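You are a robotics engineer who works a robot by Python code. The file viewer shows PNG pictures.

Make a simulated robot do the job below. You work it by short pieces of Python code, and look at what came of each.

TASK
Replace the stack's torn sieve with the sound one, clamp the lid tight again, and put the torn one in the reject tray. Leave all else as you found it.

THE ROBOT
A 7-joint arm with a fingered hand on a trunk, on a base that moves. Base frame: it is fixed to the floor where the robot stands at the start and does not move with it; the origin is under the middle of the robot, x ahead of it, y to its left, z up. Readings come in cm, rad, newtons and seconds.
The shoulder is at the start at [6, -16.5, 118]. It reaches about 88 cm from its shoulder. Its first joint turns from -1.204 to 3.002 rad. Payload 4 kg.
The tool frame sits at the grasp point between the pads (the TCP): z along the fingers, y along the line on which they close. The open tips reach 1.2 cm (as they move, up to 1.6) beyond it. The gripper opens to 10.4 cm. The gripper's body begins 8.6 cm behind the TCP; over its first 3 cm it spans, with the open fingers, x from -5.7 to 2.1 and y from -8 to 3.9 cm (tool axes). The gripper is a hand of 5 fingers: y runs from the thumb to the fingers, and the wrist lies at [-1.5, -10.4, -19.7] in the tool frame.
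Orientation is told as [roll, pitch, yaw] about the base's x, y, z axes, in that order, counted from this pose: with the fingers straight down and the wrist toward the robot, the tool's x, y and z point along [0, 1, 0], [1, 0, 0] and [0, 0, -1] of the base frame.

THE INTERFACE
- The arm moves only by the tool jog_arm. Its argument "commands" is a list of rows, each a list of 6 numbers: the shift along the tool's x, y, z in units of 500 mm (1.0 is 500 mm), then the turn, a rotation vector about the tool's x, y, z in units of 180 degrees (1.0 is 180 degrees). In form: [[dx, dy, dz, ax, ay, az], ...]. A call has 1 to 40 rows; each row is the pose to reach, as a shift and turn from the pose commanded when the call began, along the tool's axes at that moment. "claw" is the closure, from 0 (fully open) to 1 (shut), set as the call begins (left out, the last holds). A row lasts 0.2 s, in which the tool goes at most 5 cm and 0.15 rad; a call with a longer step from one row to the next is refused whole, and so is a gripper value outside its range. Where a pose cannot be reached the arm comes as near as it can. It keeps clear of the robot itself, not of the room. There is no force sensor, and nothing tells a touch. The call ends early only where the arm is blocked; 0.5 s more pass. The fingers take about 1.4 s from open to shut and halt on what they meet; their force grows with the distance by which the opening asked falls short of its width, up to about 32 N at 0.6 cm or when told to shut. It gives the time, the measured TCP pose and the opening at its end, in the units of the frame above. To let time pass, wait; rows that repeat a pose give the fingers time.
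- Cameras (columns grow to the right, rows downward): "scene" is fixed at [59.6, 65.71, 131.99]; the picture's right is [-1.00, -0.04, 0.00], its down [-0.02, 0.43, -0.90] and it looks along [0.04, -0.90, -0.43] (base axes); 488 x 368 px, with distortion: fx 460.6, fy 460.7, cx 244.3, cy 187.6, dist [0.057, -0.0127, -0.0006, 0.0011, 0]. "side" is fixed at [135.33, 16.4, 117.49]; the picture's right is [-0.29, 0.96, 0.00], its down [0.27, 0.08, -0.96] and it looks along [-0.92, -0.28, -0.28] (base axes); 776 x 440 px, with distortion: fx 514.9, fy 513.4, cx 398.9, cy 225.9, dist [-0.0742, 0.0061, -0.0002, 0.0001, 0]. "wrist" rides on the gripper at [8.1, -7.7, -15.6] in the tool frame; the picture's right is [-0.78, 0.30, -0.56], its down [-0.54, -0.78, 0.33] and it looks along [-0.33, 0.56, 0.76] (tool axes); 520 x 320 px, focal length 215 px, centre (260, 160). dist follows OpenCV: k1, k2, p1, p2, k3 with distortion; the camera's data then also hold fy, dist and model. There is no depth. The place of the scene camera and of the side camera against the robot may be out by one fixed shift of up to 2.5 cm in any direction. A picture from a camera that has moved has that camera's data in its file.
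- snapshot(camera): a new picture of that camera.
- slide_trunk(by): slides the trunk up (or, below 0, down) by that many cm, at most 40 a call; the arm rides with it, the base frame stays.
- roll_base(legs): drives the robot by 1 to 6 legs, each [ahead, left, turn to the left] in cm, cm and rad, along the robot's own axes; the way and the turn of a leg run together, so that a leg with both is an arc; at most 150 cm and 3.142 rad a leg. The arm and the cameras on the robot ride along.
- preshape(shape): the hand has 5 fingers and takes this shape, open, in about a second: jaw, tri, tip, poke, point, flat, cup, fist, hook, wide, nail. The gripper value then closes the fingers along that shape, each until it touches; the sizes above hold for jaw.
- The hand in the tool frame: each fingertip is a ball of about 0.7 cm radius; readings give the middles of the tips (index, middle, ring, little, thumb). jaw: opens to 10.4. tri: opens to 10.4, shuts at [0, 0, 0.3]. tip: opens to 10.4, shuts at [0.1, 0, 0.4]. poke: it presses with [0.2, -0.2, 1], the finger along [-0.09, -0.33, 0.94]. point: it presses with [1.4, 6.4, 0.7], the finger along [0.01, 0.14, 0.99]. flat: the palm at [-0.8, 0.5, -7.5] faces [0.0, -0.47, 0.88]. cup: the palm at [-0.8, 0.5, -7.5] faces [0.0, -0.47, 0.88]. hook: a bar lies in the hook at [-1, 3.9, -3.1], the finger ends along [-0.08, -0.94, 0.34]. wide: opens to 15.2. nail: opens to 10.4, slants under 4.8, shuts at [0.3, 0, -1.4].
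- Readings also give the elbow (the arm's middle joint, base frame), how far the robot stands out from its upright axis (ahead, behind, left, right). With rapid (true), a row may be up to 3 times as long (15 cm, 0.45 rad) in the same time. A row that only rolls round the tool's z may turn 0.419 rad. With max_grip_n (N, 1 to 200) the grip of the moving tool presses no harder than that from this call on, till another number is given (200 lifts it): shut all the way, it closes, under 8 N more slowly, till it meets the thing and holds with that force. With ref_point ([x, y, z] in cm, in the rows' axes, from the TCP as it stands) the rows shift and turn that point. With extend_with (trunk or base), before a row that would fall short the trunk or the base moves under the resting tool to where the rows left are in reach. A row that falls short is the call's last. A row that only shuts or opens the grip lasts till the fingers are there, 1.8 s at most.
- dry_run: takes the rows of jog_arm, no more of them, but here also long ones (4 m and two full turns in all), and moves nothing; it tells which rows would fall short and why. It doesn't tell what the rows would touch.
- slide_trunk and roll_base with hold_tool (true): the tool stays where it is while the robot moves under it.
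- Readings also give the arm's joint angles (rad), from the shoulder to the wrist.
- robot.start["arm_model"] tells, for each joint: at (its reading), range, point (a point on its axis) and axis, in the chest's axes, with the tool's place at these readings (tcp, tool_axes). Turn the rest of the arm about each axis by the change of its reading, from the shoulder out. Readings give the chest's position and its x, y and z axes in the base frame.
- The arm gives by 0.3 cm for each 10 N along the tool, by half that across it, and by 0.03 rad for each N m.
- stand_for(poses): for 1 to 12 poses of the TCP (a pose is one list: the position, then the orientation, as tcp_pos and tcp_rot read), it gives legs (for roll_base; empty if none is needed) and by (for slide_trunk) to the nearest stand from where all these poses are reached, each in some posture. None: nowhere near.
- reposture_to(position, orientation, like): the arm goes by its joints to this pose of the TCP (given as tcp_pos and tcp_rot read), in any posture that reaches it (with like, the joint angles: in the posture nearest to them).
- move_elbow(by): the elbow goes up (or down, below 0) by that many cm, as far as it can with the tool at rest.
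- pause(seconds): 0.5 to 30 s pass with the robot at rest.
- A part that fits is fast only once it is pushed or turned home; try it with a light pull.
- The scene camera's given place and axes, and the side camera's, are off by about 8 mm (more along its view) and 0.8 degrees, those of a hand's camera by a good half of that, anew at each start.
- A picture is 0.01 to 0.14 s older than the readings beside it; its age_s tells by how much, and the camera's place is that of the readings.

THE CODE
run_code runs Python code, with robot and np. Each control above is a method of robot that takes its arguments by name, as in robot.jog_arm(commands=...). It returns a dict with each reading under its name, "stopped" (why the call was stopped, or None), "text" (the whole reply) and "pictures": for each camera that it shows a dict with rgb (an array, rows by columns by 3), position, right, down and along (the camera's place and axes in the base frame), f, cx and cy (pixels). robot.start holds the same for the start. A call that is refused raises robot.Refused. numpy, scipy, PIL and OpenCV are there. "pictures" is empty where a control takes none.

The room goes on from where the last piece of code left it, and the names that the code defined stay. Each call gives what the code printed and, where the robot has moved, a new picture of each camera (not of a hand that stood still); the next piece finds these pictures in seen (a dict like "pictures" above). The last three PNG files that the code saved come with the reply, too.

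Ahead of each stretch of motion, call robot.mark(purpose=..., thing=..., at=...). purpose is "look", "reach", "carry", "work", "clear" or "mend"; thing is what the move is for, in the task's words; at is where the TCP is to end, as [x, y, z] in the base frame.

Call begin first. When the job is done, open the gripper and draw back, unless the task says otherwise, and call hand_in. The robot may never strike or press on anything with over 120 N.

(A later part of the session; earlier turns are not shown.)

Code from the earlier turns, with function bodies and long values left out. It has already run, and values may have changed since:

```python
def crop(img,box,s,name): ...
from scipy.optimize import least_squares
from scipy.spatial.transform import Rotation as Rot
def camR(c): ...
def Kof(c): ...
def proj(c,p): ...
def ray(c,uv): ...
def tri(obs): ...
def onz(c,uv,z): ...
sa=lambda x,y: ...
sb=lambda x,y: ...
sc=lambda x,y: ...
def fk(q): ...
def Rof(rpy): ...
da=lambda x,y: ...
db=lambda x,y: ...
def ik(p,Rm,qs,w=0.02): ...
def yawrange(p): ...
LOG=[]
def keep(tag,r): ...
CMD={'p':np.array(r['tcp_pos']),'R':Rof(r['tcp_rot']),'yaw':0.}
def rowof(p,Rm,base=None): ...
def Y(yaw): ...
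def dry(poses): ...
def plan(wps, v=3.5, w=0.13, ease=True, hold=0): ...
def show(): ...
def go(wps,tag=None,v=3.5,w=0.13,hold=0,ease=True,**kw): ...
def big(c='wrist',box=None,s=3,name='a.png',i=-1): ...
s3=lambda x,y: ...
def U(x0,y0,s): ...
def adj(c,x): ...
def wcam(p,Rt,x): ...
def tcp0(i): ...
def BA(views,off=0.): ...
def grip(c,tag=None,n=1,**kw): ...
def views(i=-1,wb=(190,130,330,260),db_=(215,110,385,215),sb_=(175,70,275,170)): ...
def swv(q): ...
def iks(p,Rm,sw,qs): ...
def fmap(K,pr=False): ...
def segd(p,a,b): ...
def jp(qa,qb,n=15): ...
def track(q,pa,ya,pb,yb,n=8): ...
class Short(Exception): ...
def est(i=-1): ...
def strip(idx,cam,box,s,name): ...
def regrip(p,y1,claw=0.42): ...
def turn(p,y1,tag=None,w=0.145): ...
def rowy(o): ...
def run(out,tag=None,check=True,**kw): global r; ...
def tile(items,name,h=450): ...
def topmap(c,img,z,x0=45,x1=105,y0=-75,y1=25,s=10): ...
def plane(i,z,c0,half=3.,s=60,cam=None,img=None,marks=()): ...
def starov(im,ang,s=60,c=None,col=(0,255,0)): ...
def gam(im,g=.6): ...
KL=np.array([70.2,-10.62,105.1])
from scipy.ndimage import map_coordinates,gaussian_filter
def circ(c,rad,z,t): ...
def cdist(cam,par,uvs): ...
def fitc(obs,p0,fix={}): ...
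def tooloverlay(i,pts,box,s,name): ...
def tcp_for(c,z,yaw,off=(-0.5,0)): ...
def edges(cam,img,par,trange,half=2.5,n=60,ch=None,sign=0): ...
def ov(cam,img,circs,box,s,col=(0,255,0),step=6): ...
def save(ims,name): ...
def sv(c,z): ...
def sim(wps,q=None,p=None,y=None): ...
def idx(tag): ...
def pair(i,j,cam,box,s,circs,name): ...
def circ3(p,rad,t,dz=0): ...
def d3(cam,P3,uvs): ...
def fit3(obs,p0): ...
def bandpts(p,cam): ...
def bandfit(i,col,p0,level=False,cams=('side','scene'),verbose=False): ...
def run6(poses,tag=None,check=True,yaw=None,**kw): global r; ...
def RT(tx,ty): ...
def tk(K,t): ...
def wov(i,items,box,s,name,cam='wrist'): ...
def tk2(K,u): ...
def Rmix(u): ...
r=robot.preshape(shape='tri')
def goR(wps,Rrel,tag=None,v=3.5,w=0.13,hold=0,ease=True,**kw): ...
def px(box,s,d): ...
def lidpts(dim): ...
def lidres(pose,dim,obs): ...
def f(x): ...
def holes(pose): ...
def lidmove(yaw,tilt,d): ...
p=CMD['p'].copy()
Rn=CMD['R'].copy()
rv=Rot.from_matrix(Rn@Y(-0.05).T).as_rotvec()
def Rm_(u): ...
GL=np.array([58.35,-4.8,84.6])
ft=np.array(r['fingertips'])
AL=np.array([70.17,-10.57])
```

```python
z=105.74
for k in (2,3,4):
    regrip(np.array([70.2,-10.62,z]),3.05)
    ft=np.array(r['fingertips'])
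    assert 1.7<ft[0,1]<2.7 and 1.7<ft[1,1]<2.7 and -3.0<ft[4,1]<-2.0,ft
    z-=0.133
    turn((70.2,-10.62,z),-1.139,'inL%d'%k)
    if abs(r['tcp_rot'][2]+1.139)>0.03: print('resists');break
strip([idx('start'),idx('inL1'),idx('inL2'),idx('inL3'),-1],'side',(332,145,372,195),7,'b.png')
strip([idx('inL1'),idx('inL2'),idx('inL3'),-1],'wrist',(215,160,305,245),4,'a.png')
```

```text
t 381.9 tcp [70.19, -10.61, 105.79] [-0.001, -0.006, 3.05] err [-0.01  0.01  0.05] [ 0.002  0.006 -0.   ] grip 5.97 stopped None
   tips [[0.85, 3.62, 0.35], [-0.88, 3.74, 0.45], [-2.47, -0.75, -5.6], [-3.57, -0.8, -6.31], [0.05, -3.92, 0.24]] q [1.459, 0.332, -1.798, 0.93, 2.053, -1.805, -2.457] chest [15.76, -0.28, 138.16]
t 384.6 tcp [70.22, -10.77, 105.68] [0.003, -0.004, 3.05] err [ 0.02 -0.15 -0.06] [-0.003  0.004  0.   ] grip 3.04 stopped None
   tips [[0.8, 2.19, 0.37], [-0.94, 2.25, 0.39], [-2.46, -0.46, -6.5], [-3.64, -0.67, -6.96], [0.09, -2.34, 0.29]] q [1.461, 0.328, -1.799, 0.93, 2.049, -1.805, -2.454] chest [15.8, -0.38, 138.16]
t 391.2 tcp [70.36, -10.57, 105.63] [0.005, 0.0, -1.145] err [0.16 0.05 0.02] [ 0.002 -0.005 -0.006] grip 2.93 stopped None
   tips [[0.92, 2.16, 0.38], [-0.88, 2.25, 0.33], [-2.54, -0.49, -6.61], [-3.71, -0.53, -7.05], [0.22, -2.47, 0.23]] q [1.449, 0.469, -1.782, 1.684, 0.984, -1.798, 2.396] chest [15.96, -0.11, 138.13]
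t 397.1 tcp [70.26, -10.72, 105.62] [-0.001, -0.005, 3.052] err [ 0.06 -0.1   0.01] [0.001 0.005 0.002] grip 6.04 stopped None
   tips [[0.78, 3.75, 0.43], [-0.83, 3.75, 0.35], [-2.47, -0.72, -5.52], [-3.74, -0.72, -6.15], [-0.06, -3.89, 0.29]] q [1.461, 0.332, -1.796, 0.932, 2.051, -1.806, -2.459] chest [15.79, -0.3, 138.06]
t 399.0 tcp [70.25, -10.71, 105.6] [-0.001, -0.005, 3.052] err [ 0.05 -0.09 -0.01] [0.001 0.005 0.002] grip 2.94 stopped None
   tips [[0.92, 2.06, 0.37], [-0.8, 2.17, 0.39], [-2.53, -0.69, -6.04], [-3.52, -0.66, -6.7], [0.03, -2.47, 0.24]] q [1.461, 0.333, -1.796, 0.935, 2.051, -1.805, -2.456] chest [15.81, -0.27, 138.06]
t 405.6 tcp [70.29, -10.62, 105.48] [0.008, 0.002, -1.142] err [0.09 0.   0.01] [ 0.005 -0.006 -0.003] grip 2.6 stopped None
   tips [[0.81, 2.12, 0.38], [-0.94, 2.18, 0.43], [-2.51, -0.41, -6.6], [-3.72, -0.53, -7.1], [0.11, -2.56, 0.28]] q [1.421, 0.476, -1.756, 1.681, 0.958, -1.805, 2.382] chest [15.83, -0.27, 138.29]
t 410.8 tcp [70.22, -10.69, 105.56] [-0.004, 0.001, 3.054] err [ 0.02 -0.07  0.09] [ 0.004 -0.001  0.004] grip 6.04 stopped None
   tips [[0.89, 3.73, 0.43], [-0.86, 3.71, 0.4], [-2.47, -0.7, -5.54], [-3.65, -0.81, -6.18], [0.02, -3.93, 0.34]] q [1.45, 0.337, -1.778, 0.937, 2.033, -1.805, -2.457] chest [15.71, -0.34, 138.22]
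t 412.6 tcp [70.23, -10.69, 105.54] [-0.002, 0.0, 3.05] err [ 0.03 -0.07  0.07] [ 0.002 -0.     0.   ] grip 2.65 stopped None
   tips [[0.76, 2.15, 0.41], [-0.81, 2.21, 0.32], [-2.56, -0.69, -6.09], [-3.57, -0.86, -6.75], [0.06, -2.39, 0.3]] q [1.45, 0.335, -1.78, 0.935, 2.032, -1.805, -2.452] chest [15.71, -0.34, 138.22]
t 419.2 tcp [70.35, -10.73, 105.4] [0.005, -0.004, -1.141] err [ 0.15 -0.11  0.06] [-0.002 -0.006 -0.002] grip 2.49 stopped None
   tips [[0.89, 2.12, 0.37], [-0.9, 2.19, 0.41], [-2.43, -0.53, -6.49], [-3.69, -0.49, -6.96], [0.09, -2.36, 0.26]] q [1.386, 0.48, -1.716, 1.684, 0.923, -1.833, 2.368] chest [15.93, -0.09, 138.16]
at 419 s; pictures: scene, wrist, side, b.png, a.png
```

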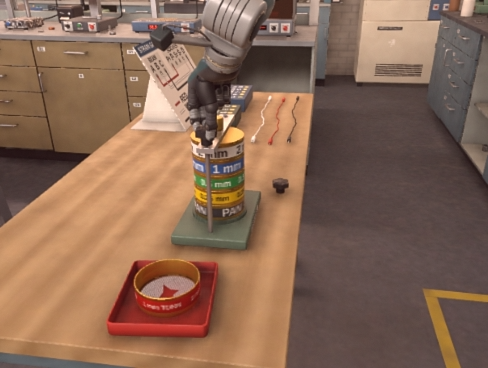

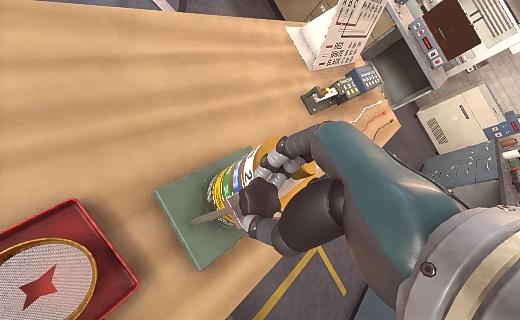

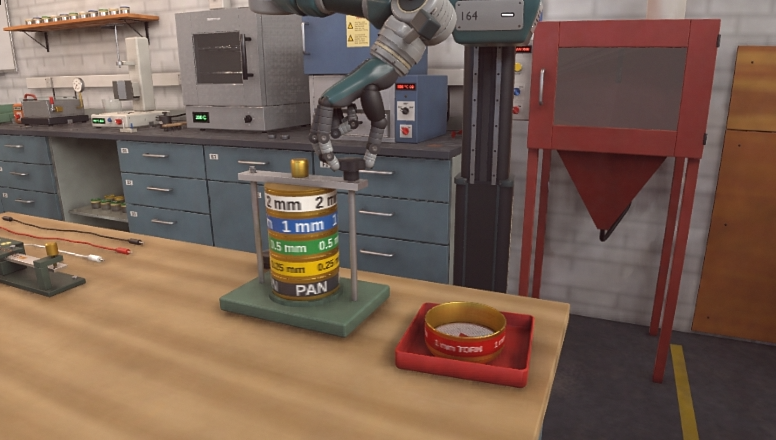

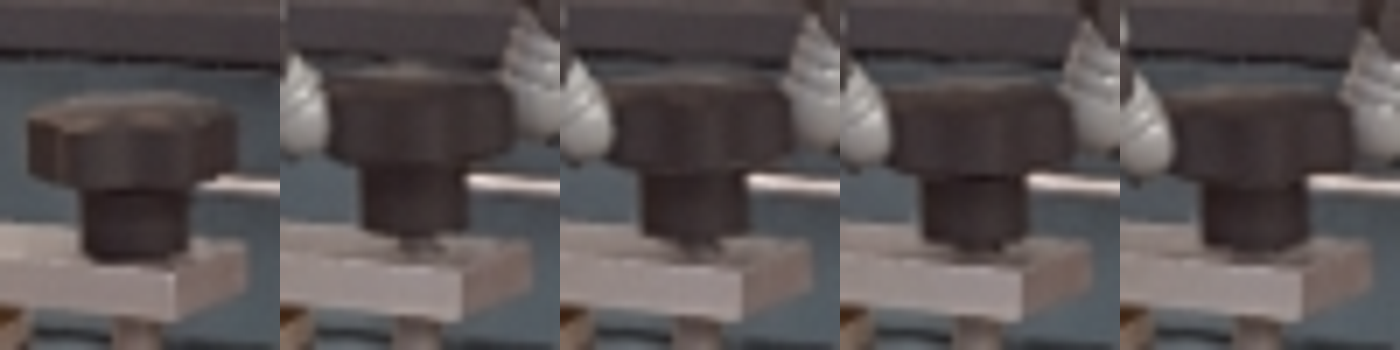

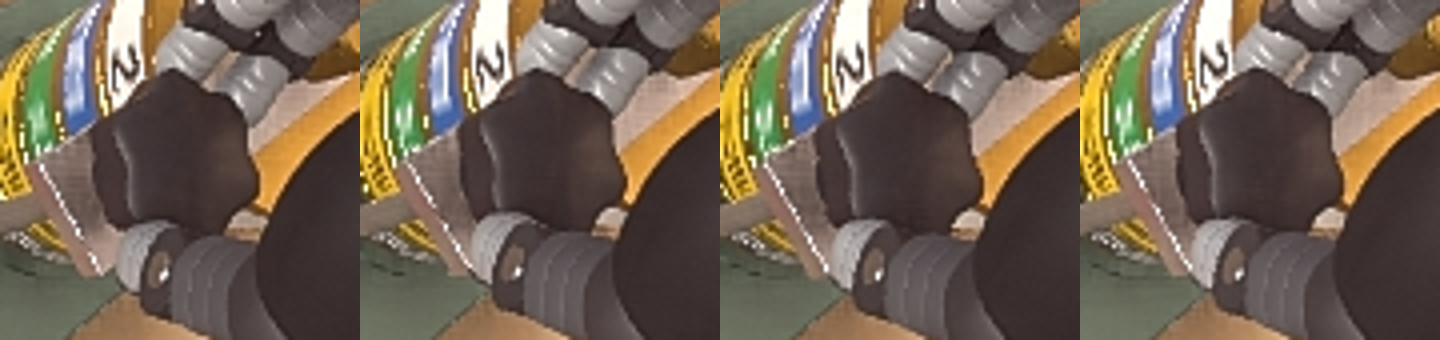

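```python
def prof(i,cam,c0,c1,r0,r1):
    im=LOG[i]['pics'][cam]['rgb'].astype(float).mean(2)
    return im[r0:r1,c0:c1].mean(1)
np.set_printoptions(linewidth=220)
tags=['start','stand','gripL','turnL1','turnL2','turnL3','turnL4','turnL5','onRodL','inL1','pullL1','inL2','inL3','inL4']
for t in tags:
    i=idx(t)
    a=prof(i,'side',345,348,175,186);b=prof(i,'side',355,358,175,186);c=prof(i,'side',349,354,175,186)
    print(t.ljust(8),a.round(0).astype(int),c.round(0).astype(int),b.round(0).astype(int))
print()
for t in tags:
    i=idx(t)
    print(t.ljust(8),prof(i,'side',362,365,165,176).round(0).astype(int),prof(i,'side',340,343,165,176).round(0).astype(int), prof(i,'scene',203,210,138,150).round(0).astype(int))
```

```text
start    [ 38  40  43  41  39  37  35  69 141 135 133] [ 42  46  51  50  49  47  39  68 133 137 134] [ 41  46  50  48  47  47  63  82 100 137 128]
stand    [ 38  40  42  41  39  36  34  70 143 133 131] [ 43  47  52  50  49  46  39  69 134 136 133] [ 41  45  51  49  49  47  64  84 102 136 128]
gripL    [ 38  41  43  42  39  37  32  64 150 143 141] [ 43  46  50  49  48  45  37  69 141 145 143] [ 37  41  44  44  43  40  53  84 104 144 135]
turnL1   [ 38  38  41  40  36  38  78 106 146 140 139] [ 44  47  50  49  46  41  63  79 142 145 144] [ 44  48  50  49  47  59  87  86 101 138 136]
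turnL2   [ 39  43  42  39  37  63  93 101 147 142 142] [ 48  50  51  51  46  50  74  87 145 146 145] [ 47  50  50  49  55  86 101  93 108 141 137]
turnL3   [ 43  43  43  38  60 101  95 101 149 145 144] [ 50  51  52  50  47  57  82  93 146 146 144] [ 49  50  50  49  72 101  97  90 103 140 136]
turnL4   [ 42  42  40  49  95 113 103 105 147 143 143] [ 52  53  52  51  57  74  87  98 146 146 143] [ 50  51  49  61 109 108 101  93 108 141 137]
turnL5   [ 43  43  43  86 125 115 109 113 147 143 143] [ 51  52  50  54  78  81  99 111 150 145 144] [ 52  50  48  74 121 115 109 105 118 140 136]
onRodL   [ 41  41  91 128 125 119 113 128 138 136 135] [ 55  47  43  62  79  91 108 115 149 138 135] [ 51  61  85 101 127 112 110 108 126 134 131]
inL1     [ 42  42  41  75 126 116 107 124 144 143 142] [ 52  53  51  47  72  75  93 101 152 145 144] [ 51  51  50  84 123 109 105 103 125 144 143]
pullL1   [ 43  42  43  79 126 118 108 124 142 140 140] [ 52  53  52  47  71  74  93 105 151 143 142] [ 51  52  50  82 125 111 105 103 125 146 144]
inL2     [ 42  43  40  49  98 113 102 117 143 142 142] [ 51  52  53  49  52  69  84  89 150 144 142] [ 50  50  50  64 116 108 101  98 119 144 142]
inL3     [ 42  42  41  39  56  97  90 108 143 142 142] [ 50  52  53  51  46  49  71  78 150 145 142] [ 49  49  50  48  66  95  89  85 117 145 144]
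inL4     [ 40  41  42  40  37  69  96 111 144 142 142] [ 47  50  53  51  48  50  72  82 150 144 142] [ 46  49  50  49  50  74  95  90 119 143 141]

start    [ 51  51  51  49  51 123 178  93  69  76  76] [53 54 54 54 53 52 63 90 92 91 91] [ 55  53  41  38  40  43  42  39  51 105 182 148]
stand    [ 52  53  52  49  51 127 188  98  75  80  80] [52 53 54 53 52 51 64 94 96 96 96] [ 55  53  41  38  40  43  42  38  56 113 178 142]
gripL    [ 69  66  64  60  53 114 186 100  73  80  80] [51 52 52 53 52 51 63 92 94 94 94] [ 83  86  84  64  43  39  38  31  48 106 175 142]
turnL1   [ 56  55  53  49  60 162 190  99  70  78  78] [117 118 126 120  81  52  52  57  70  91  97] [ 45  41  39  39  42  44  42  44  72 110 175 143]
turnL2   [ 55  54  55  55  73 179 193 100  74  80  81] [119 106  73  46  43  45  53  82  96  95  95] [ 48  46  41  41  43  44  42  53  78 103 182 148]
turnL3   [ 56  56  55  58  65 177 192  99  72  77  79] [104  58  49  49  50  53  90  89  90  90  91] [ 41  42  42  44  44  43  45  67  92 114 181 145]
turnL4   [ 52  60  68  67  69 178 192 100  74  80  80] [106  79  57  51  69  91  90  89  91  92  93] [ 40  40  43  46  46  45  52  80  97 119 188 148]
turnL5   [ 56  51  65  74  72 179 193 100  74  79  80] [50 48 48 54 85 93 91 92 92 93 93] [ 41  40  44  45  45  52  80  85 112 133 187 145]
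onRodL   [ 59  74  73  67  68 176 184  95  70  79  80] [44 44 47 80 94 94 94 93 93 92 93] [ 44  46  48  48  73 123 126 120 156 167 193 145]
inL1     [ 55  53  66  72  71 177 188  96  69  77  78] [50 49 46 66 93 94 93 93 93 93 94] [ 45  39  42  42  42  48  81  89 115 136 186 145]
pullL1   [ 55  55  64  70  70 174 188  98  70  78  80] [51 51 47 67 94 95 95 94 94 94 96] [ 41  40  42  43  42  49  82  88 116 141 188 144]
inL2     [ 53  53  64  73  68 182 195 100  71  76  78] [51 50 48 48 78 92 91 90 91 91 92] [ 62  44  41  43  44  43  48  76  98 121 186 147]
inL3     [ 54  54  53  58  67 178 192 101  74  79  79] [50 50 50 50 53 87 91 92 92 92 94] [ 80  55  42  41  42  42  43  63  90 113 178 143]
inL4     [ 54  54  53  49  57 179 192 100  74  78  78] [51 51 49 49 49 57 83 85 87 88 90] [ 94  72  50  40  41  42  40  46  77 101 174 144]
at 419 s; pictures: none, as the robot has not moved
```

```python
def stroke(c,z0,z1,tag,y0=3.05,y1=-1.139):
    regrip(np.array([c[0],c[1],z0]),y0)
    ft=np.array(r['fingertips'])
    assert 1.7<ft[0,1]<2.7 and 1.7<ft[1,1]<2.7 and -3.0<ft[4,1]<-2.0,ft
    turn((c[0],c[1],z1),y1,tag)
stroke(KL,105.35,105.22,'inL5')
assert abs(r['tcp_rot'][2]+1.139)<0.025
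stroke(KL,105.22,105.08,'inL6',y1=-1.139)
strip([idx('gripL'),idx('inL4'),idx('inL5'),-1],'side',(332,145,372,195),8,'b.png')
strip([idx('gripL'),idx('inL4'),idx('inL5'),-1],'wrist',(215,160,305,245),4,'a.png')
for t in ['gripL','turnL1','inL5','inL6']:
    i=idx(t)
    print(t.ljust(8),prof(i,'side',345,348,175,186).round(0).astype(int),prof(i,'side',355,358,175,186).round(0).astype(int),prof(i,'side',362,365,165,176).round(0).astype(int))
```

```text
t 424.3 tcp [70.2, -10.71, 105.34] [0.001, -0.006, 3.048] err [ 0.   -0.09 -0.01] [-0.     0.006 -0.002] grip 5.95 stopped None
   tips [[0.92, 3.68, 0.33], [-0.83, 3.8, 0.29], [-2.47, -0.66, -5.54], [-3.69, -0.81, -6.16], [0.0, -3.83, 0.34]] q [1.442, 0.33, -1.778, 0.922, 2.03, -1.806, -2.457] chest [15.75, -0.24, 138.32]
t 425.8 tcp [70.2, -10.68, 105.23] [0.003, -0.003, 3.043] err [ 0.   -0.06 -0.12] [-0.003  0.003 -0.007] grip 3.23 stopped None
   tips [[0.92, 2.15, 0.39], [-0.87, 2.28, 0.42], [-2.53, -0.66, -5.71], [-3.58, -0.79, -6.3], [-0.02, -2.5, 0.24]] q [1.443, 0.328, -1.778, 0.922, 2.028, -1.806, -2.454] chest [15.74, -0.29, 138.31]
t 432.4 tcp [70.38, -10.58, 105.29] [0.011, 0.0, -1.142] err [0.18 0.04 0.07] [ 0.005 -0.01  -0.003] grip 2.52 stopped None
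   tips [[0.88, 2.05, 0.4], [-0.8, 2.23, 0.36], [-2.41, -0.45, -6.68], [-3.73, -0.45, -7.14], [0.12, -2.3, 0.31]] q [1.414, 0.475, -1.754, 1.679, 0.948, -1.803, 2.384] chest [15.77, -0.09, 138.17]
t 437.6 tcp [70.16, -10.59, 105.19] [-0.001, 0.001, 3.053] err [-0.04  0.03 -0.03] [ 0.001 -0.001  0.003] grip 6.06 stopped None
   tips [[0.8, 3.71, 0.38], [-0.85, 3.82, 0.4], [-2.5, -0.66, -5.48], [-3.59, -0.85, -6.21], [0.0, -3.79, 0.35]] q [1.452, 0.33, -1.794, 0.93, 2.042, -1.798, -2.461] chest [15.58, -0.2, 137.97]
t 439.4 tcp [70.35, -10.65, 105.15] [-0.002, 0.003, 3.05] err [ 0.15 -0.03 -0.07] [ 0.002 -0.003  0.   ] grip 2.56 stopped None
   tips [[0.96, 2.12, 0.39], [-1.05, 2.19, 0.31], [-2.46, -0.68, -6.11], [-3.61, -0.68, -6.69], [0.03, -2.46, 0.31]] q [1.452, 0.33, -1.794, 0.932, 2.04, -1.796, -2.454] chest [15.59, -0.22, 137.97]
t 445.9 tcp [70.26, -10.54, 105.02] [0.0, 0.001, -1.14] err [ 0.06  0.08 -0.06] [ 0.001  0.    -0.001] grip 2.46 stopped None
   tips [[0.94, 2.07, 0.43], [-0.94, 2.11, 0.39], [-2.57, -0.38, -6.52], [-3.68, -0.6, -7.01], [0.09, -2.36, 0.29]] q [1.381, 0.478, -1.71, 1.674, 0.923, -1.833, 2.356] chest [15.72, -0.18, 138.05]
gripL    [ 38  41  43  42  39  37  32  64 150 143 141] [ 37  41  44  44  43  40  53  84 104 144 135] [ 69  66  64  60  53 114 186 100  73  80  80]
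turnL1   [ 38  38  41  40  36  38  78 106 146 140 139] [ 44  48  50  49  47  59  87  86 101 138 136] [ 56  55  53  49  60 162 190  99  70  78  78]
inL5     [ 36  40  40  39  36  36  76 114 145 142 142] [ 44  48  51  51  48  52  80  88 119 145 143] [ 52  53  52  48  57 154 190 102  73  78  79]
inL6     [ 36  38  41  40  38  34  37  95 145 142 140] [ 43  45  50  49  48  46  65  96 121 146 141] [ 52  53  53  52  50  86 162  91  71  80  80]
at 446 s; pictures: scene, wrist, side, b.png, a.png
```

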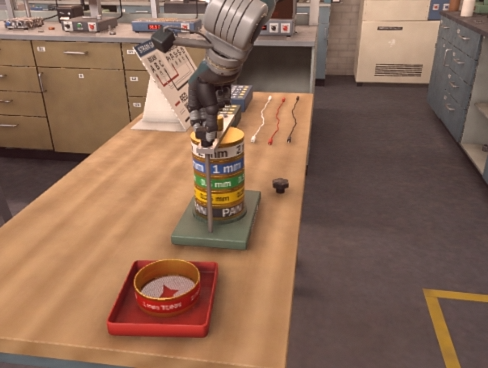

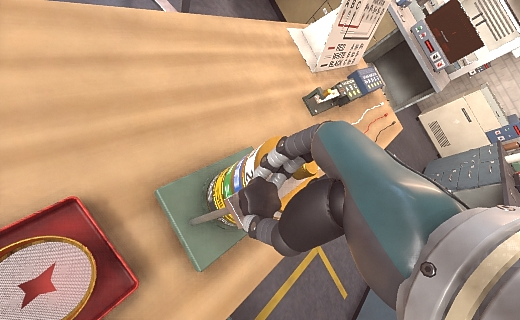

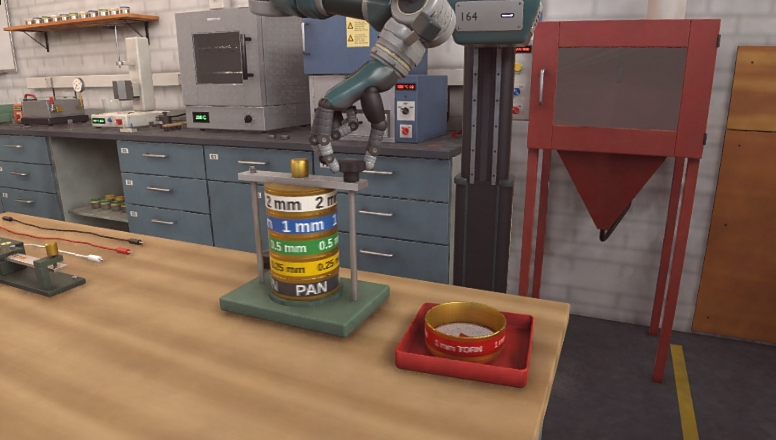

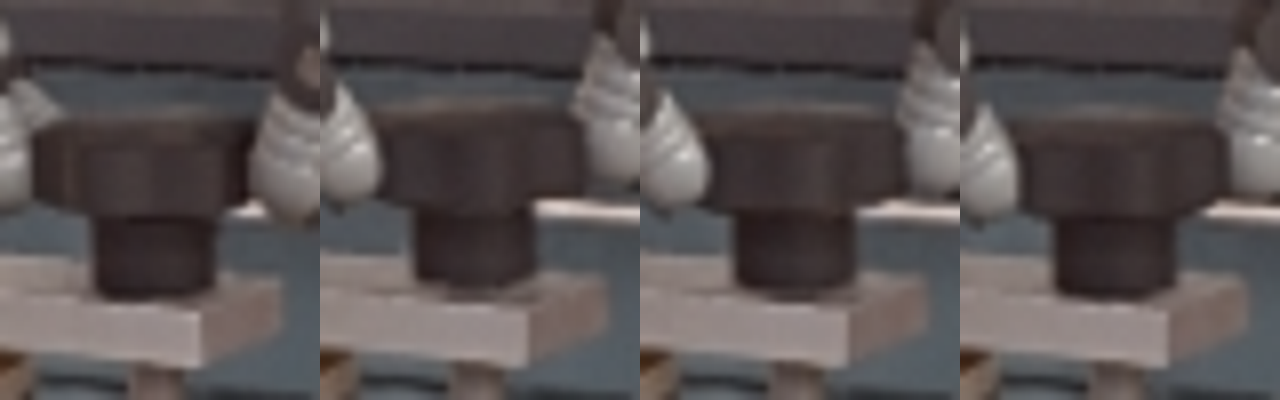

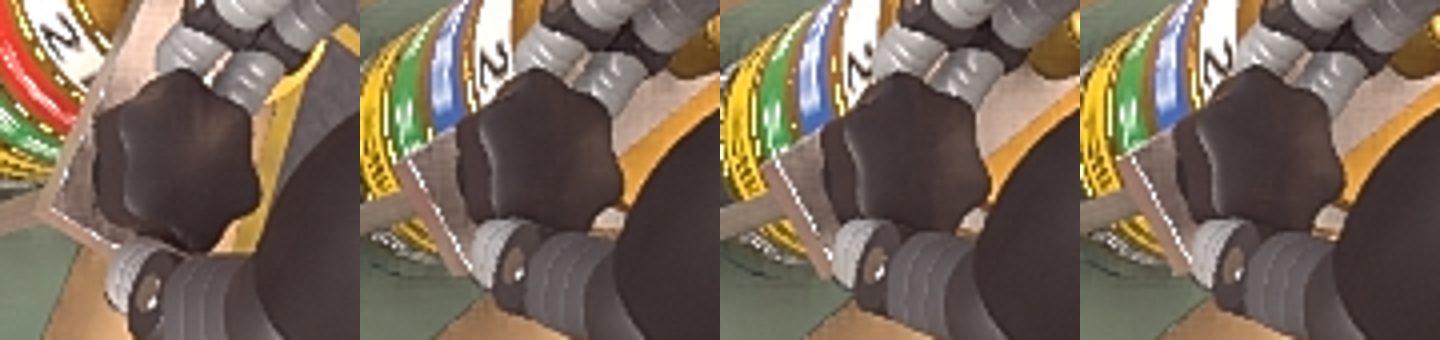

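```python
turn((KL[0],KL[1],105.07),-1.40,'inL7',w=0.09)
if abs(r['tcp_rot'][2]+1.40)<0.02:
    turn((KL[0],KL[1],105.06),-1.667,'inL8',w=0.09)
strip([idx('gripL'),idx('inL6'),idx('inL7'),-1],'side',(332,145,372,195),8,'b.png')
strip([idx('gripL'),idx('inL6'),idx('inL7'),-1],'wrist',(215,160,305,245),4,'a.png')
strip([idx('atKL'),-1],'side',(230,150,375,215),4,'c.png')
```

```text
t 447.3 tcp [70.28, -10.56, 105.02] [0.007, -0.002, -1.398] err [ 0.08  0.06 -0.05] [-0.001 -0.007  0.002] grip 2.49 stopped None
   tips [[0.74, 2.23, 0.37], [-0.94, 2.11, 0.39], [-2.57, -0.38, -6.52], [-3.68, -0.6, -7.01], [0.11, -2.51, 0.29]] q [1.401, 0.415, -1.73, 1.564, 1.061, -1.892, 2.564] chest [15.86, -0.2, 138.17]
t 448.6 tcp [70.31, -10.56, 105.01] [0.004, -0.002, -1.671] err [ 0.11  0.06 -0.05] [-0.002 -0.004 -0.004] grip 2.48 stopped None
   tips [[0.74, 2.23, 0.37], [-0.94, 2.11, 0.39], [-2.57, -0.38, -6.52], [-3.68, -0.6, -7.01], [0.06, -2.36, 0.31]] q [1.463, 0.349, -1.808, 1.433, 1.267, -1.892, 2.773] chest [15.86, -0.28, 137.95]
at 449 s; pictures: scene, wrist, side, b.png, a.png, c.png
```

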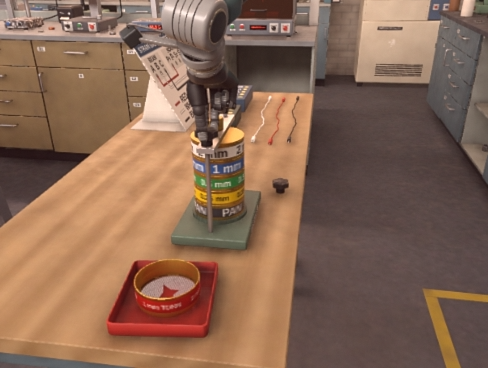

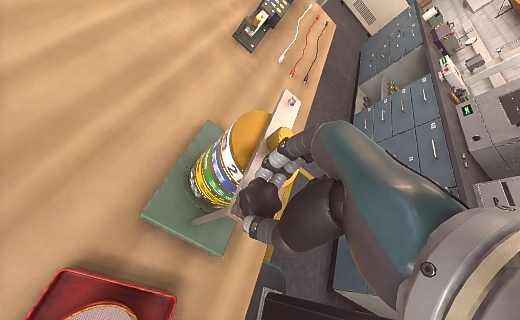

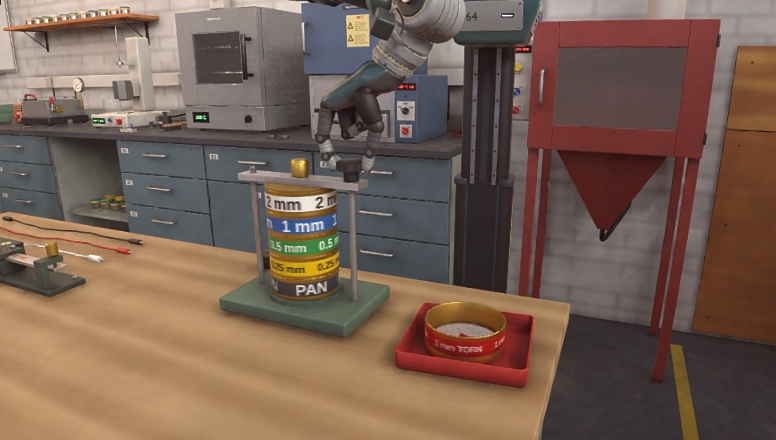

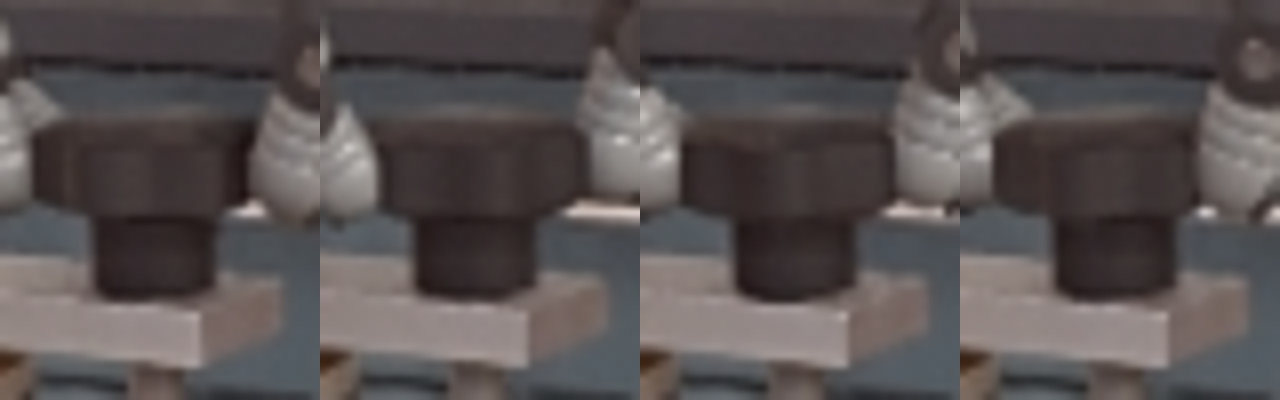

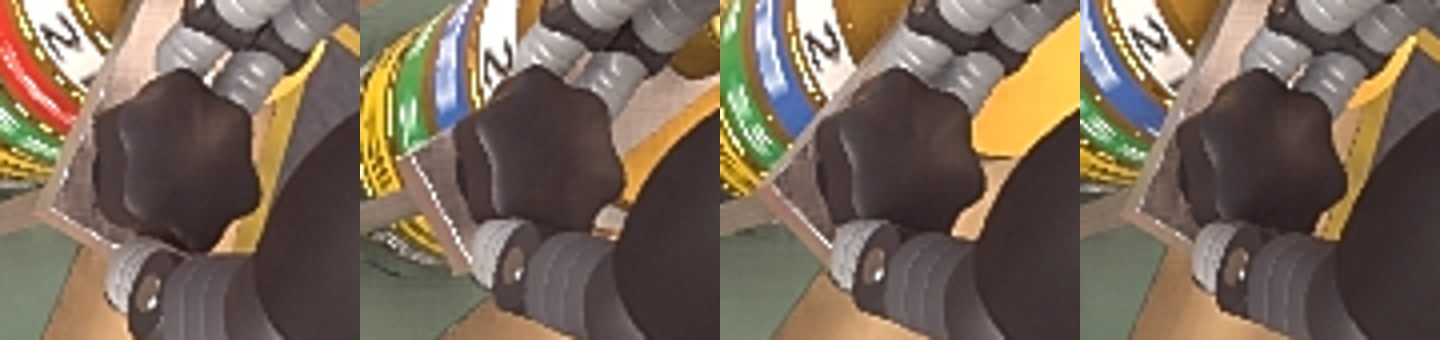

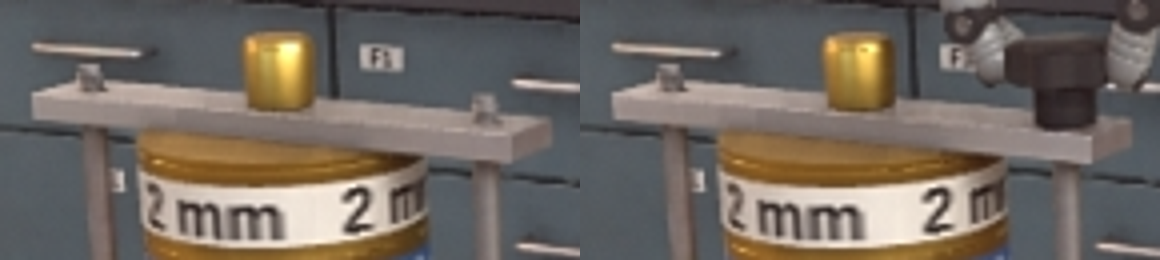

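```python
def tighten(c,z,y0,tag,step=0.35,yend=-1.667):
    y=y0;k=0;ft0=np.array(r['fingertips'])[[0,1,4]]
    while y>yend+1e-3:
        y=max(yend,y-step);z-=step*0.032;k+=1
        turn((c[0],c[1],z),y,tag+str(k),w=0.12)
        ft=np.array(r['fingertips'])[[0,1,4]]
        lag=r['tcp_rot'][2]-y
        if lag>0.014 or np.abs(ft-ft0)[:,:2].max()>0.42: print('RESISTS',lag,(ft-ft0).round(2));return True
    return False
n0=len(LOG)
regrip(np.array([KL[0],KL[1],105.07]),0.427);keep('tL0',r)
tighten(KL,105.07,0.427,'tL')
ids=list(range(n0,len(LOG)))[-5:]
strip(ids,'side',(332,145,372,195),7,'b.png')
strip(ids,'wrist',(215,160,305,245),3.3,'a.png')
strip([idx('atKL'),-1],'side',(230,150,375,215),4,'c.png')
```

```text
t 452.3 tcp [70.02, -10.68, 105.0] [0.001, -0.001, 0.429] err [-0.18 -0.06 -0.07] [ 0.001 -0.     0.002] grip 5.98 stopped None
   tips [[0.8, 3.76, 0.36], [-0.91, 3.76, 0.4], [-2.5, -0.76, -5.58], [-3.77, -0.84, -6.17], [-0.04, -3.9, 0.25]] q [1.686, 0.805, -2.154, 1.89, 0.822, -0.642, 1.107] chest [15.69, -0.54, 138.58]
t 454.3 tcp [70.06, -10.67, 105.02] [-0.001, -0.002, 0.426] err [-0.14 -0.05 -0.05] [-0.    -0.002 -0.001] grip 2.78 stopped None
   tips [[0.89, 2.3, 0.32], [-0.97, 2.18, 0.41], [-2.58, -0.72, -6.24], [-3.57, -0.79, -6.78], [0.06, -2.41, 0.34]] q [1.686, 0.805, -2.152, 1.89, 0.822, -0.644, 1.11] chest [15.74, -0.52, 138.57]
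t 455.8 tcp [70.29, -10.63, 105.15] [0.004, -0.002, 0.077] err [ 0.09 -0.01  0.09] [ 0.004 -0.002  0.   ] grip 2.72 stopped None
   tips [[0.89, 2.3, 0.32], [-0.93, 2.19, 0.39], [-2.46, -0.45, -6.53], [-3.69, -0.61, -7.05], [-0.05, -2.45, 0.31]] q [1.599, 0.77, -2.04, 1.934, 0.696, -0.962, 1.489] chest [15.71, -0.55, 138.58]
t 457.2 tcp [70.21, -10.67, 105.08] [-0.001, -0.001, -0.27] err [ 0.01 -0.05  0.03] [-0.001 -0.001  0.003] grip 2.52 stopped None
   tips [[0.98, 2.39, 0.38], [-0.97, 2.05, 0.38], [-2.45, -0.42, -6.56], [-3.69, -0.61, -7.05], [0.06, -2.38, 0.29]] q [1.578, 0.682, -1.998, 1.93, 0.726, -1.246, 1.799] chest [15.76, -0.33, 138.32]
t 458.5 tcp [70.17, -10.66, 105.07] [0.006, 0.001, -0.626] err [-0.03 -0.04  0.03] [ 0.005 -0.003 -0.003] grip 2.45 stopped None
   tips [[0.98, 2.39, 0.38], [-0.97, 2.05, 0.38], [-2.45, -0.42, -6.56], [-3.69, -0.61, -7.05], [0.06, -2.38, 0.29]] q [1.522, 0.59, -1.932, 1.855, 0.808, -1.484, 2.068] chest [15.61, -0.25, 138.53]
t 459.9 tcp [70.18, -10.63, 105.05] [0.002, 0.001, -0.971] err [-0.02 -0.01  0.02] [ 0.002 -0.001  0.002] grip 2.37 stopped None
   tips [[1.02, 2.23, 0.41], [-0.75, 2.12, 0.42], [-2.45, -0.42, -6.56], [-3.69, -0.61, -7.05], [-0.19, -2.44, 0.29]] q [1.468, 0.501, -1.852, 1.735, 0.925, -1.684, 2.293] chest [15.65, -0.29, 138.64]
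t 461.2 tcp [70.06, -10.57, 105.04] [-0.001, 0.004, -1.317] err [-0.14  0.05  0.03] [0.004 0.002 0.006] grip 2.43 stopped None
   tips [[0.97, 2.23, 0.35], [-0.93, 2.07, 0.38], [-2.45, -0.42, -6.56], [-3.69, -0.61, -7.05], [-0.07, -2.41, 0.32]] q [1.428, 0.424, -1.784, 1.59, 1.058, -1.833, 2.515] chest [15.62, -0.26, 138.55]
t 462.5 tcp [69.98, -10.54, 104.95] [0.0, 0.004, -1.664] err [-0.22  0.08 -0.05] [ 0.004 -0.     0.003] grip 2.43 stopped None
   tips [[0.88, 2.24, 0.42], [-0.93, 2.07, 0.38], [-2.45, -0.42, -6.56], [-3.69, -0.61, -7.05], [0.2, -2.44, 0.33]] q [1.461, 0.349, -1.819, 1.428, 1.272, -1.876, 2.761] chest [15.51, -0.16, 138.38]
at 462 s; pictures: scene, wrist, side, b.png, a.png, c.png
```

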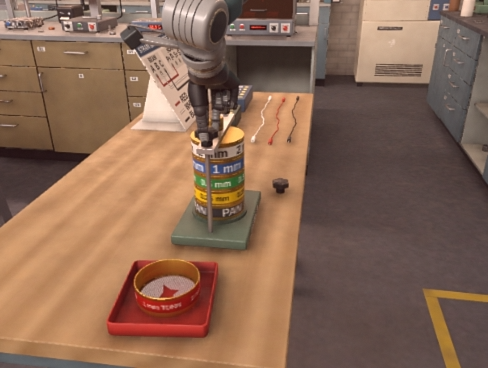

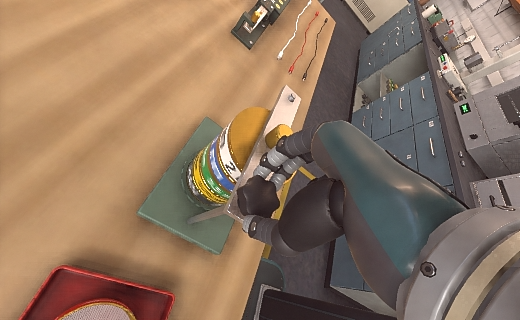

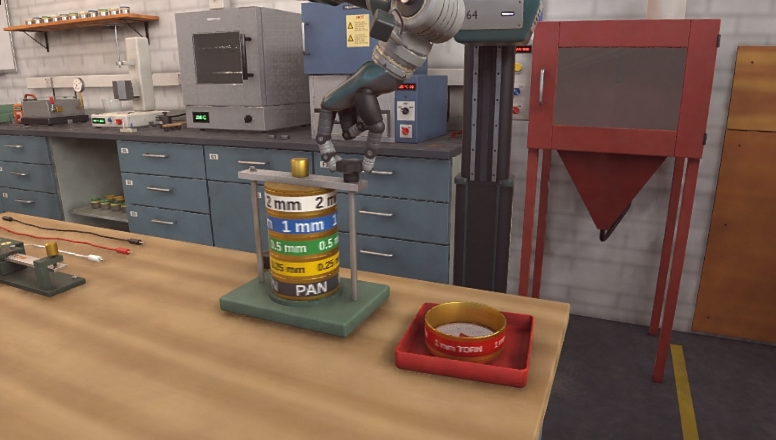

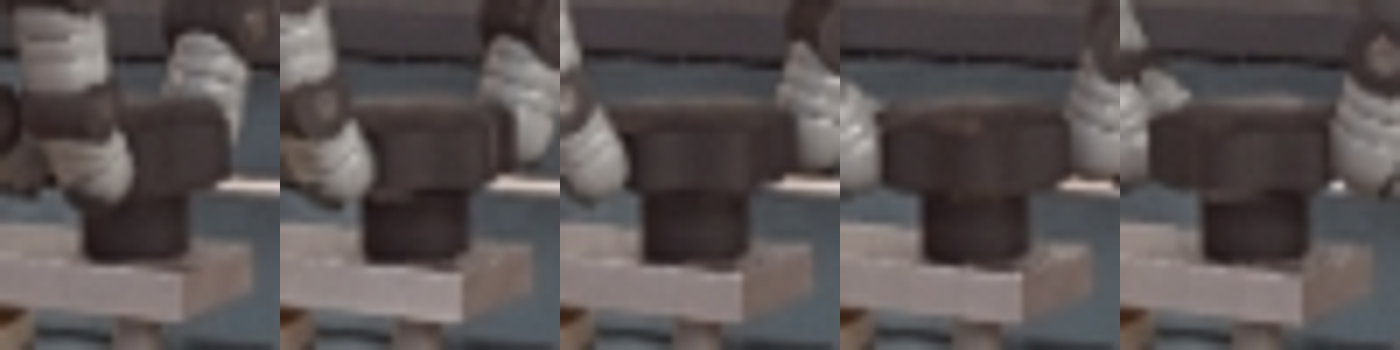

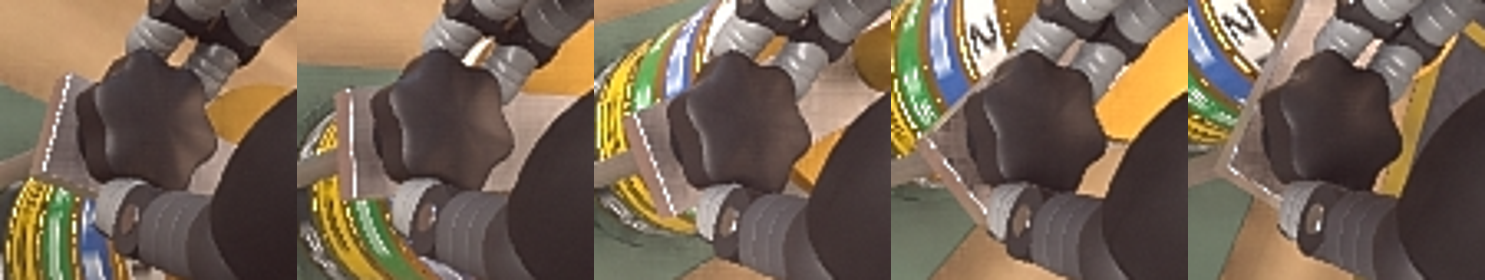

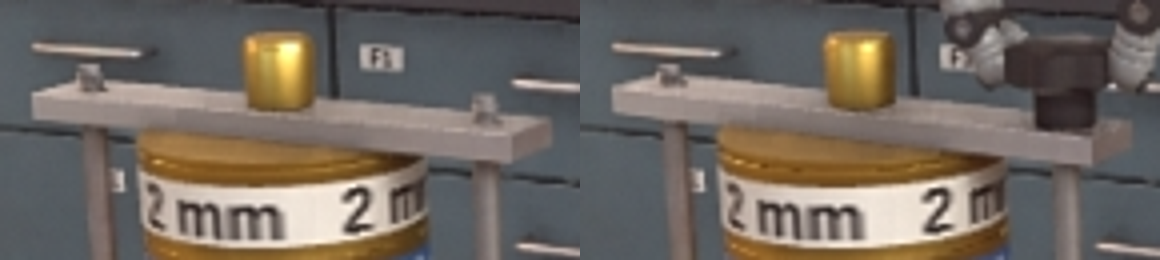

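```python
from scipy.ndimage import shift as ndshift
def vshift(i,j,cam,box):
    a=LOG[i]['pics'][cam]['rgb'].astype(float).mean(2);b=LOG[j]['pics'][cam]['rgb'].astype(float).mean(2)
    yy,xx=np.mgrid[box[1]:box[3],box[0]:box[2]].astype(float)
    A=gaussian_filter(a,.6)[box[1]:box[3],box[0]:box[2]];bb=gaussian_filter(b,.6)
    def f(x):
        B=map_coordinates(bb,[yy+x[1],xx+x[0]],order=3);return (B*x[2]+x[3]-A).ravel()
    return least_squares(f,[0,0,1,0],loss='soft_l1',f_scale=4,x_scale=[1,1,.1,10]).x[:2]
i0=idx('atKL')
for k in [idx('start'),idx('overG'),idx('inL5'),idx('inL6'),idx('inL7'),idx('inL8')]+list(range(n0,len(LOG))):
    print(LOG[k]['tag'].ljust(8),'right end',vshift(i0,k,'side',(235,170,248,183)).round(2),'left end',vshift(i0,k,'side',(340,184,364,194)).round(2),'white',vshift(i0,k,'side',(272,194,330,214)).round(2),'pan',vshift(i0,k,'side',(285,280,335,300)).round(2))
```

```text
start    right end [-1.    0.28] left end [-0.48  0.06] white [-0.37  0.15] pan [0.47 0.1 ]
overG    right end [-0.53  0.17] left end [-0.63  0.22] white [-0.35  0.13] pan [0.47 0.09]
inL5     right end [-0.06  0.08] left end [-0.25  0.12] white [-0.02 -0.  ] pan [-0.  0.]
inL6     right end [-0.03  0.11] left end [-0.19  0.1 ] white [0.03 0.01] pan [-0.01  0.  ]
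inL7     right end [0.01 0.08] left end [-0.15  0.17] white [0.   0.01] pan [-0.06 -0.01]
inL8     right end [0.05 0.03] left end [-0.09  0.19] white [0.02 0.05] pan [-0.05  0.02]
tL0      right end [0.05 0.04] left end [-0.16  0.22] white [0.02 0.02] pan [-0.04 -0.  ]
tL1      right end [0.1  0.09] left end [-0.11  0.24] white [0.05 0.06] pan [-0.05  0.02]
tL2      right end [ 0.12 -0.07] left end [0.12 0.14] white [0.07 0.07] pan [-0.05  0.02]
tL3      right end [ 0.17 -0.26] left end [-0.15  0.37] white [0.07 0.07] pan [-0.05  0.02]
tL4      right end [ 0.17 -0.54] left end [-0.07  0.23] white [0.05 0.06] pan [-0.05  0.02]
tL5      right end [ 0.12 -0.89] left end [-0.19  0.3 ] white [0.02 0.05] pan [-0.06  0.02]
tL6      right end [ 0.18 -1.37] left end [-0.23  0.43] white [-0.02  0.05] pan [-0.05  0.03]
at 462 s; pictures: none, as the robot has not moved
```

```python
robot.mark(purpose='mend',thing='left clamp knob: ease back till the lid lies flat',at=[70.2,-10.62,105.04])
turn((KL[0],KL[1],105.04),-0.40,'easeL')
print(vshift(i0,-1,'side',(235,170,248,183)).round(2))
p=CMD['p'].copy()
robot.mark(purpose='clear',thing='left clamp knob',at=[70.2,-10.62,108.0])
run([np.r_[p,-0.4]]*2+[np.r_[p+[0,0,0.6],-0.4],np.r_[p+[0,0,1.8],-0.37],np.r_[p+[-0.3,-0.1,3.2],-0.3]],claw=0.42)
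GR=np.array([56.03,-33.5,84.6])
robot.mark(purpose='reach',thing='right clamp knob',at=[float(x) for x in GR])
go([((65,-15,109),0.0),((58,-28,105),0.55),((56.03,-33.5,96),1.0),((56.03,-33.5,89),1.0),(GR,1.0)],'atKR',v=3.8)
print(vshift(i0,-1,'side',(235,170,248,183)).round(2))
save([starov(gam(plane(k,85.05,(56.05,-33.5))),1.0+np.pi/6) for k in (idx('relPR'),-1)],'a.png')
strip([idx('downPR'),-1],'wrist',(195,140,315,270),4,'b.png')
strip([idx('start'),-1],'side',(230,150,375,215),4,'c.png')
```

```text
t 465.1 tcp [70.1, -10.74, 104.98] [-0.006, 0.001, -0.403] err [-0.1  -0.12 -0.06] [-0.005  0.003 -0.003] grip 2.51 stopped None
   tips [[0.98, 2.31, 0.44], [-0.93, 2.07, 0.38], [-2.45, -0.42, -6.56], [-3.69, -0.61, -7.05], [-0.06, -2.38, 0.31]] q [1.606, 0.621, -2.047, 1.897, 0.773, -1.304, 1.939] chest [15.65, -0.35, 138.7]
[ 0.09 -0.6 ]
t 467.7 tcp [69.94, -10.85, 108.23] [-0.002, 0.003, -0.302] err [ 0.04 -0.13 -0.01] [-0.001  0.003 -0.002] grip 5.89 stopped None
   tips [[0.97, 3.78, 0.4], [-0.86, 3.67, 0.4], [-2.53, -0.66, -5.51], [-3.66, -0.81, -6.24], [-0.01, -3.84, 0.32]] q [1.682, 0.675, -2.042, 1.96, 0.813, -1.26, 1.827] chest [15.71, -0.34, 138.64]
t 472.0 tcp [55.9, -33.48, 84.69] [0.006, 0.001, 0.996] err [-0.13  0.02  0.09] [ 0.002  0.006 -0.004] grip 5.89 stopped None
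   tips [[0.97, 3.78, 0.4], [-0.86, 3.67, 0.4], [-2.53, -0.66, -5.51], [-3.66, -0.81, -6.24], [-0.01, -3.84, 0.32]] q [0.876, 1.21, -1.777, 1.431, 2.569, -0.408, -1.709] chest [15.37, -0.62, 138.41]
[ 2.23 -1.65]
at 472 s; pictures: scene, wrist, side, a.png, b.png, c.png
```

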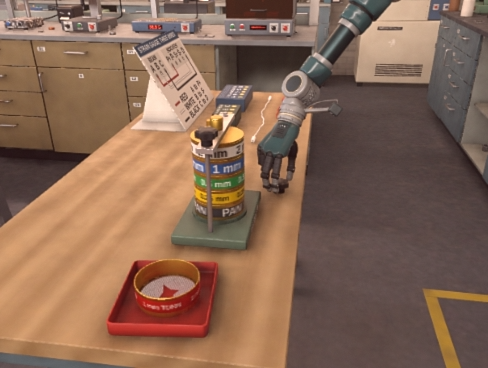

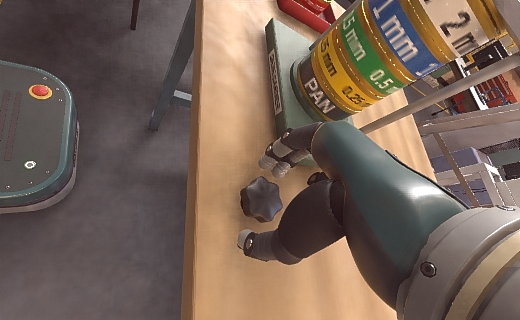

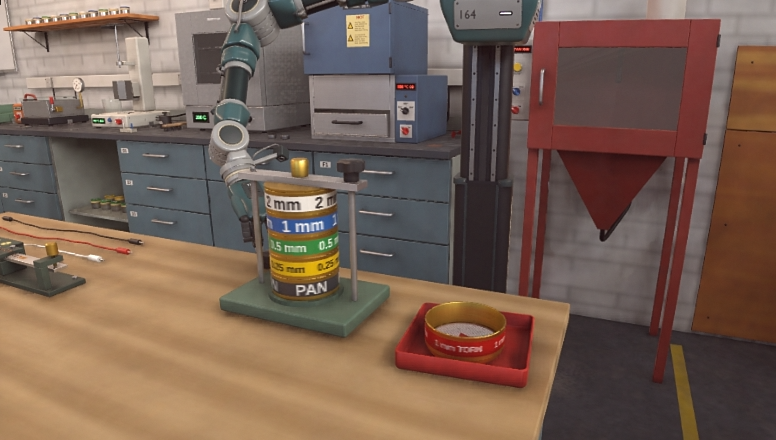

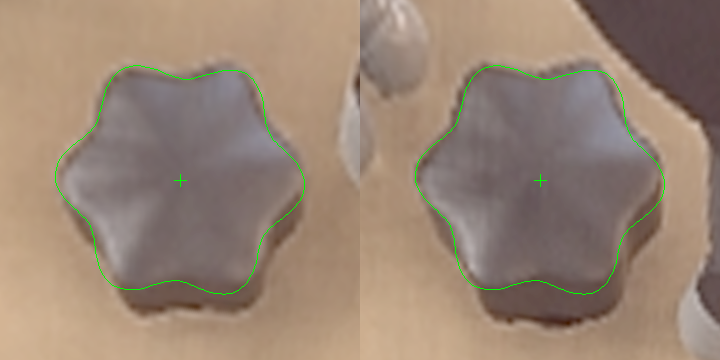

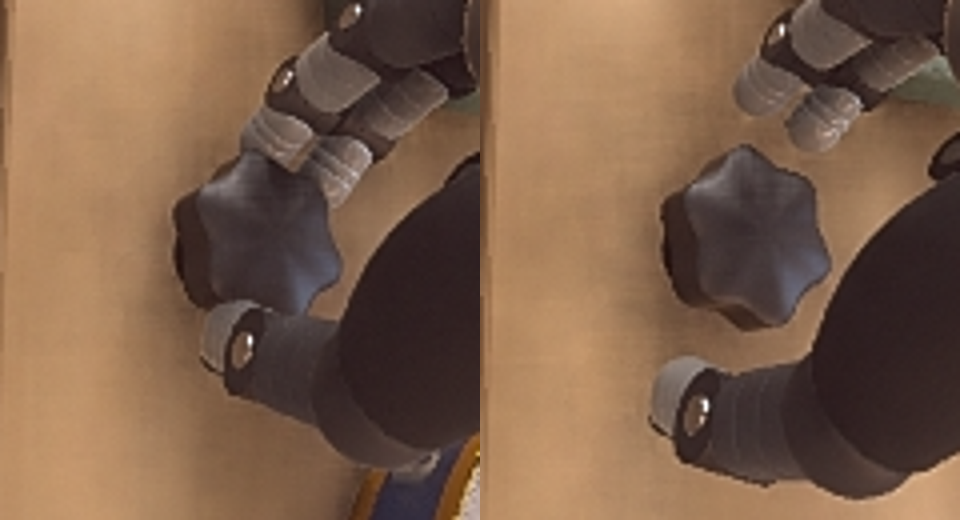

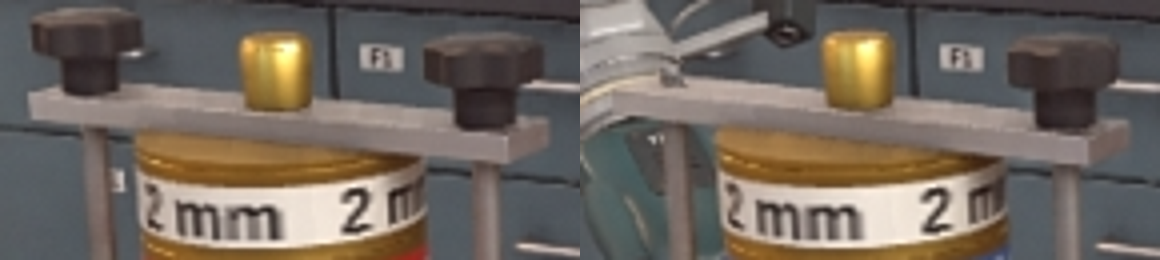

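```python
grip(1.0,'gripKR',n=1)
ft=np.array(r['fingertips'])
assert 1.8<ft[0,1]<2.6 and 1.7<ft[1,1]<2.6 and -2.9<ft[4,1]<-2.0,ft
robot.mark(purpose='carry',thing='right clamp knob',at=[68.28,-27.5,105.9])
go([((56.03,-33.5,88),1.04),((56.3,-33.4,99),1.5),((59,-32,106.5),2.0),((65.7,-28.8,108.6),2.7),((68.28,-27.5,108),3.0),((68.28,-27.5,106.7),3.05)],'overRodR',v=3.2,w=0.14)
strip([idx('turnR6'),idx('liftR'),-1],'wrist',(205,150,315,250),4,'a.png')
strip([idx('turnR5'),idx('turnR6'),-1],'side',(230,128,278,188),9,'b.png')
strip([idx('turnR5'),idx('turnR6'),-1],'scene',(203,80,248,135),10,'c.png')
```

```text
t 473.9 tcp [55.9, -33.48, 84.69] [0.006, 0.001, 0.996] err [-0.13  0.02  0.09] [ 0.002  0.006 -0.004] grip 2.82 stopped None
   tips [[0.89, 2.13, 0.33], [-0.79, 2.22, 0.33], [-2.5, -0.65, -6.04], [-3.65, -0.86, -6.64], [-0.01, -2.56, 0.25]] q [0.876, 1.21, -1.777, 1.431, 2.567, -0.407, -1.709] chest [15.38, -0.62, 138.41]
t 478.6 tcp [68.32, -27.64, 106.84] [-0.002, -0.001, 3.052] err [ 0.04 -0.14  0.14] [0.002 0.001 0.002] grip 2.76 stopped None
   tips [[0.89, 2.13, 0.33], [-0.8, 2.25, 0.34], [-2.45, -0.5, -6.53], [-3.78, -0.64, -7.08], [-0.01, -2.4, 0.3]] q [1.424, 0.672, -1.689, 1.04, 1.866, -1.906, -2.663] chest [15.75, -0.52, 138.75]
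at 479 s; pictures: scene, wrist, side, a.png, b.png, c.png
```

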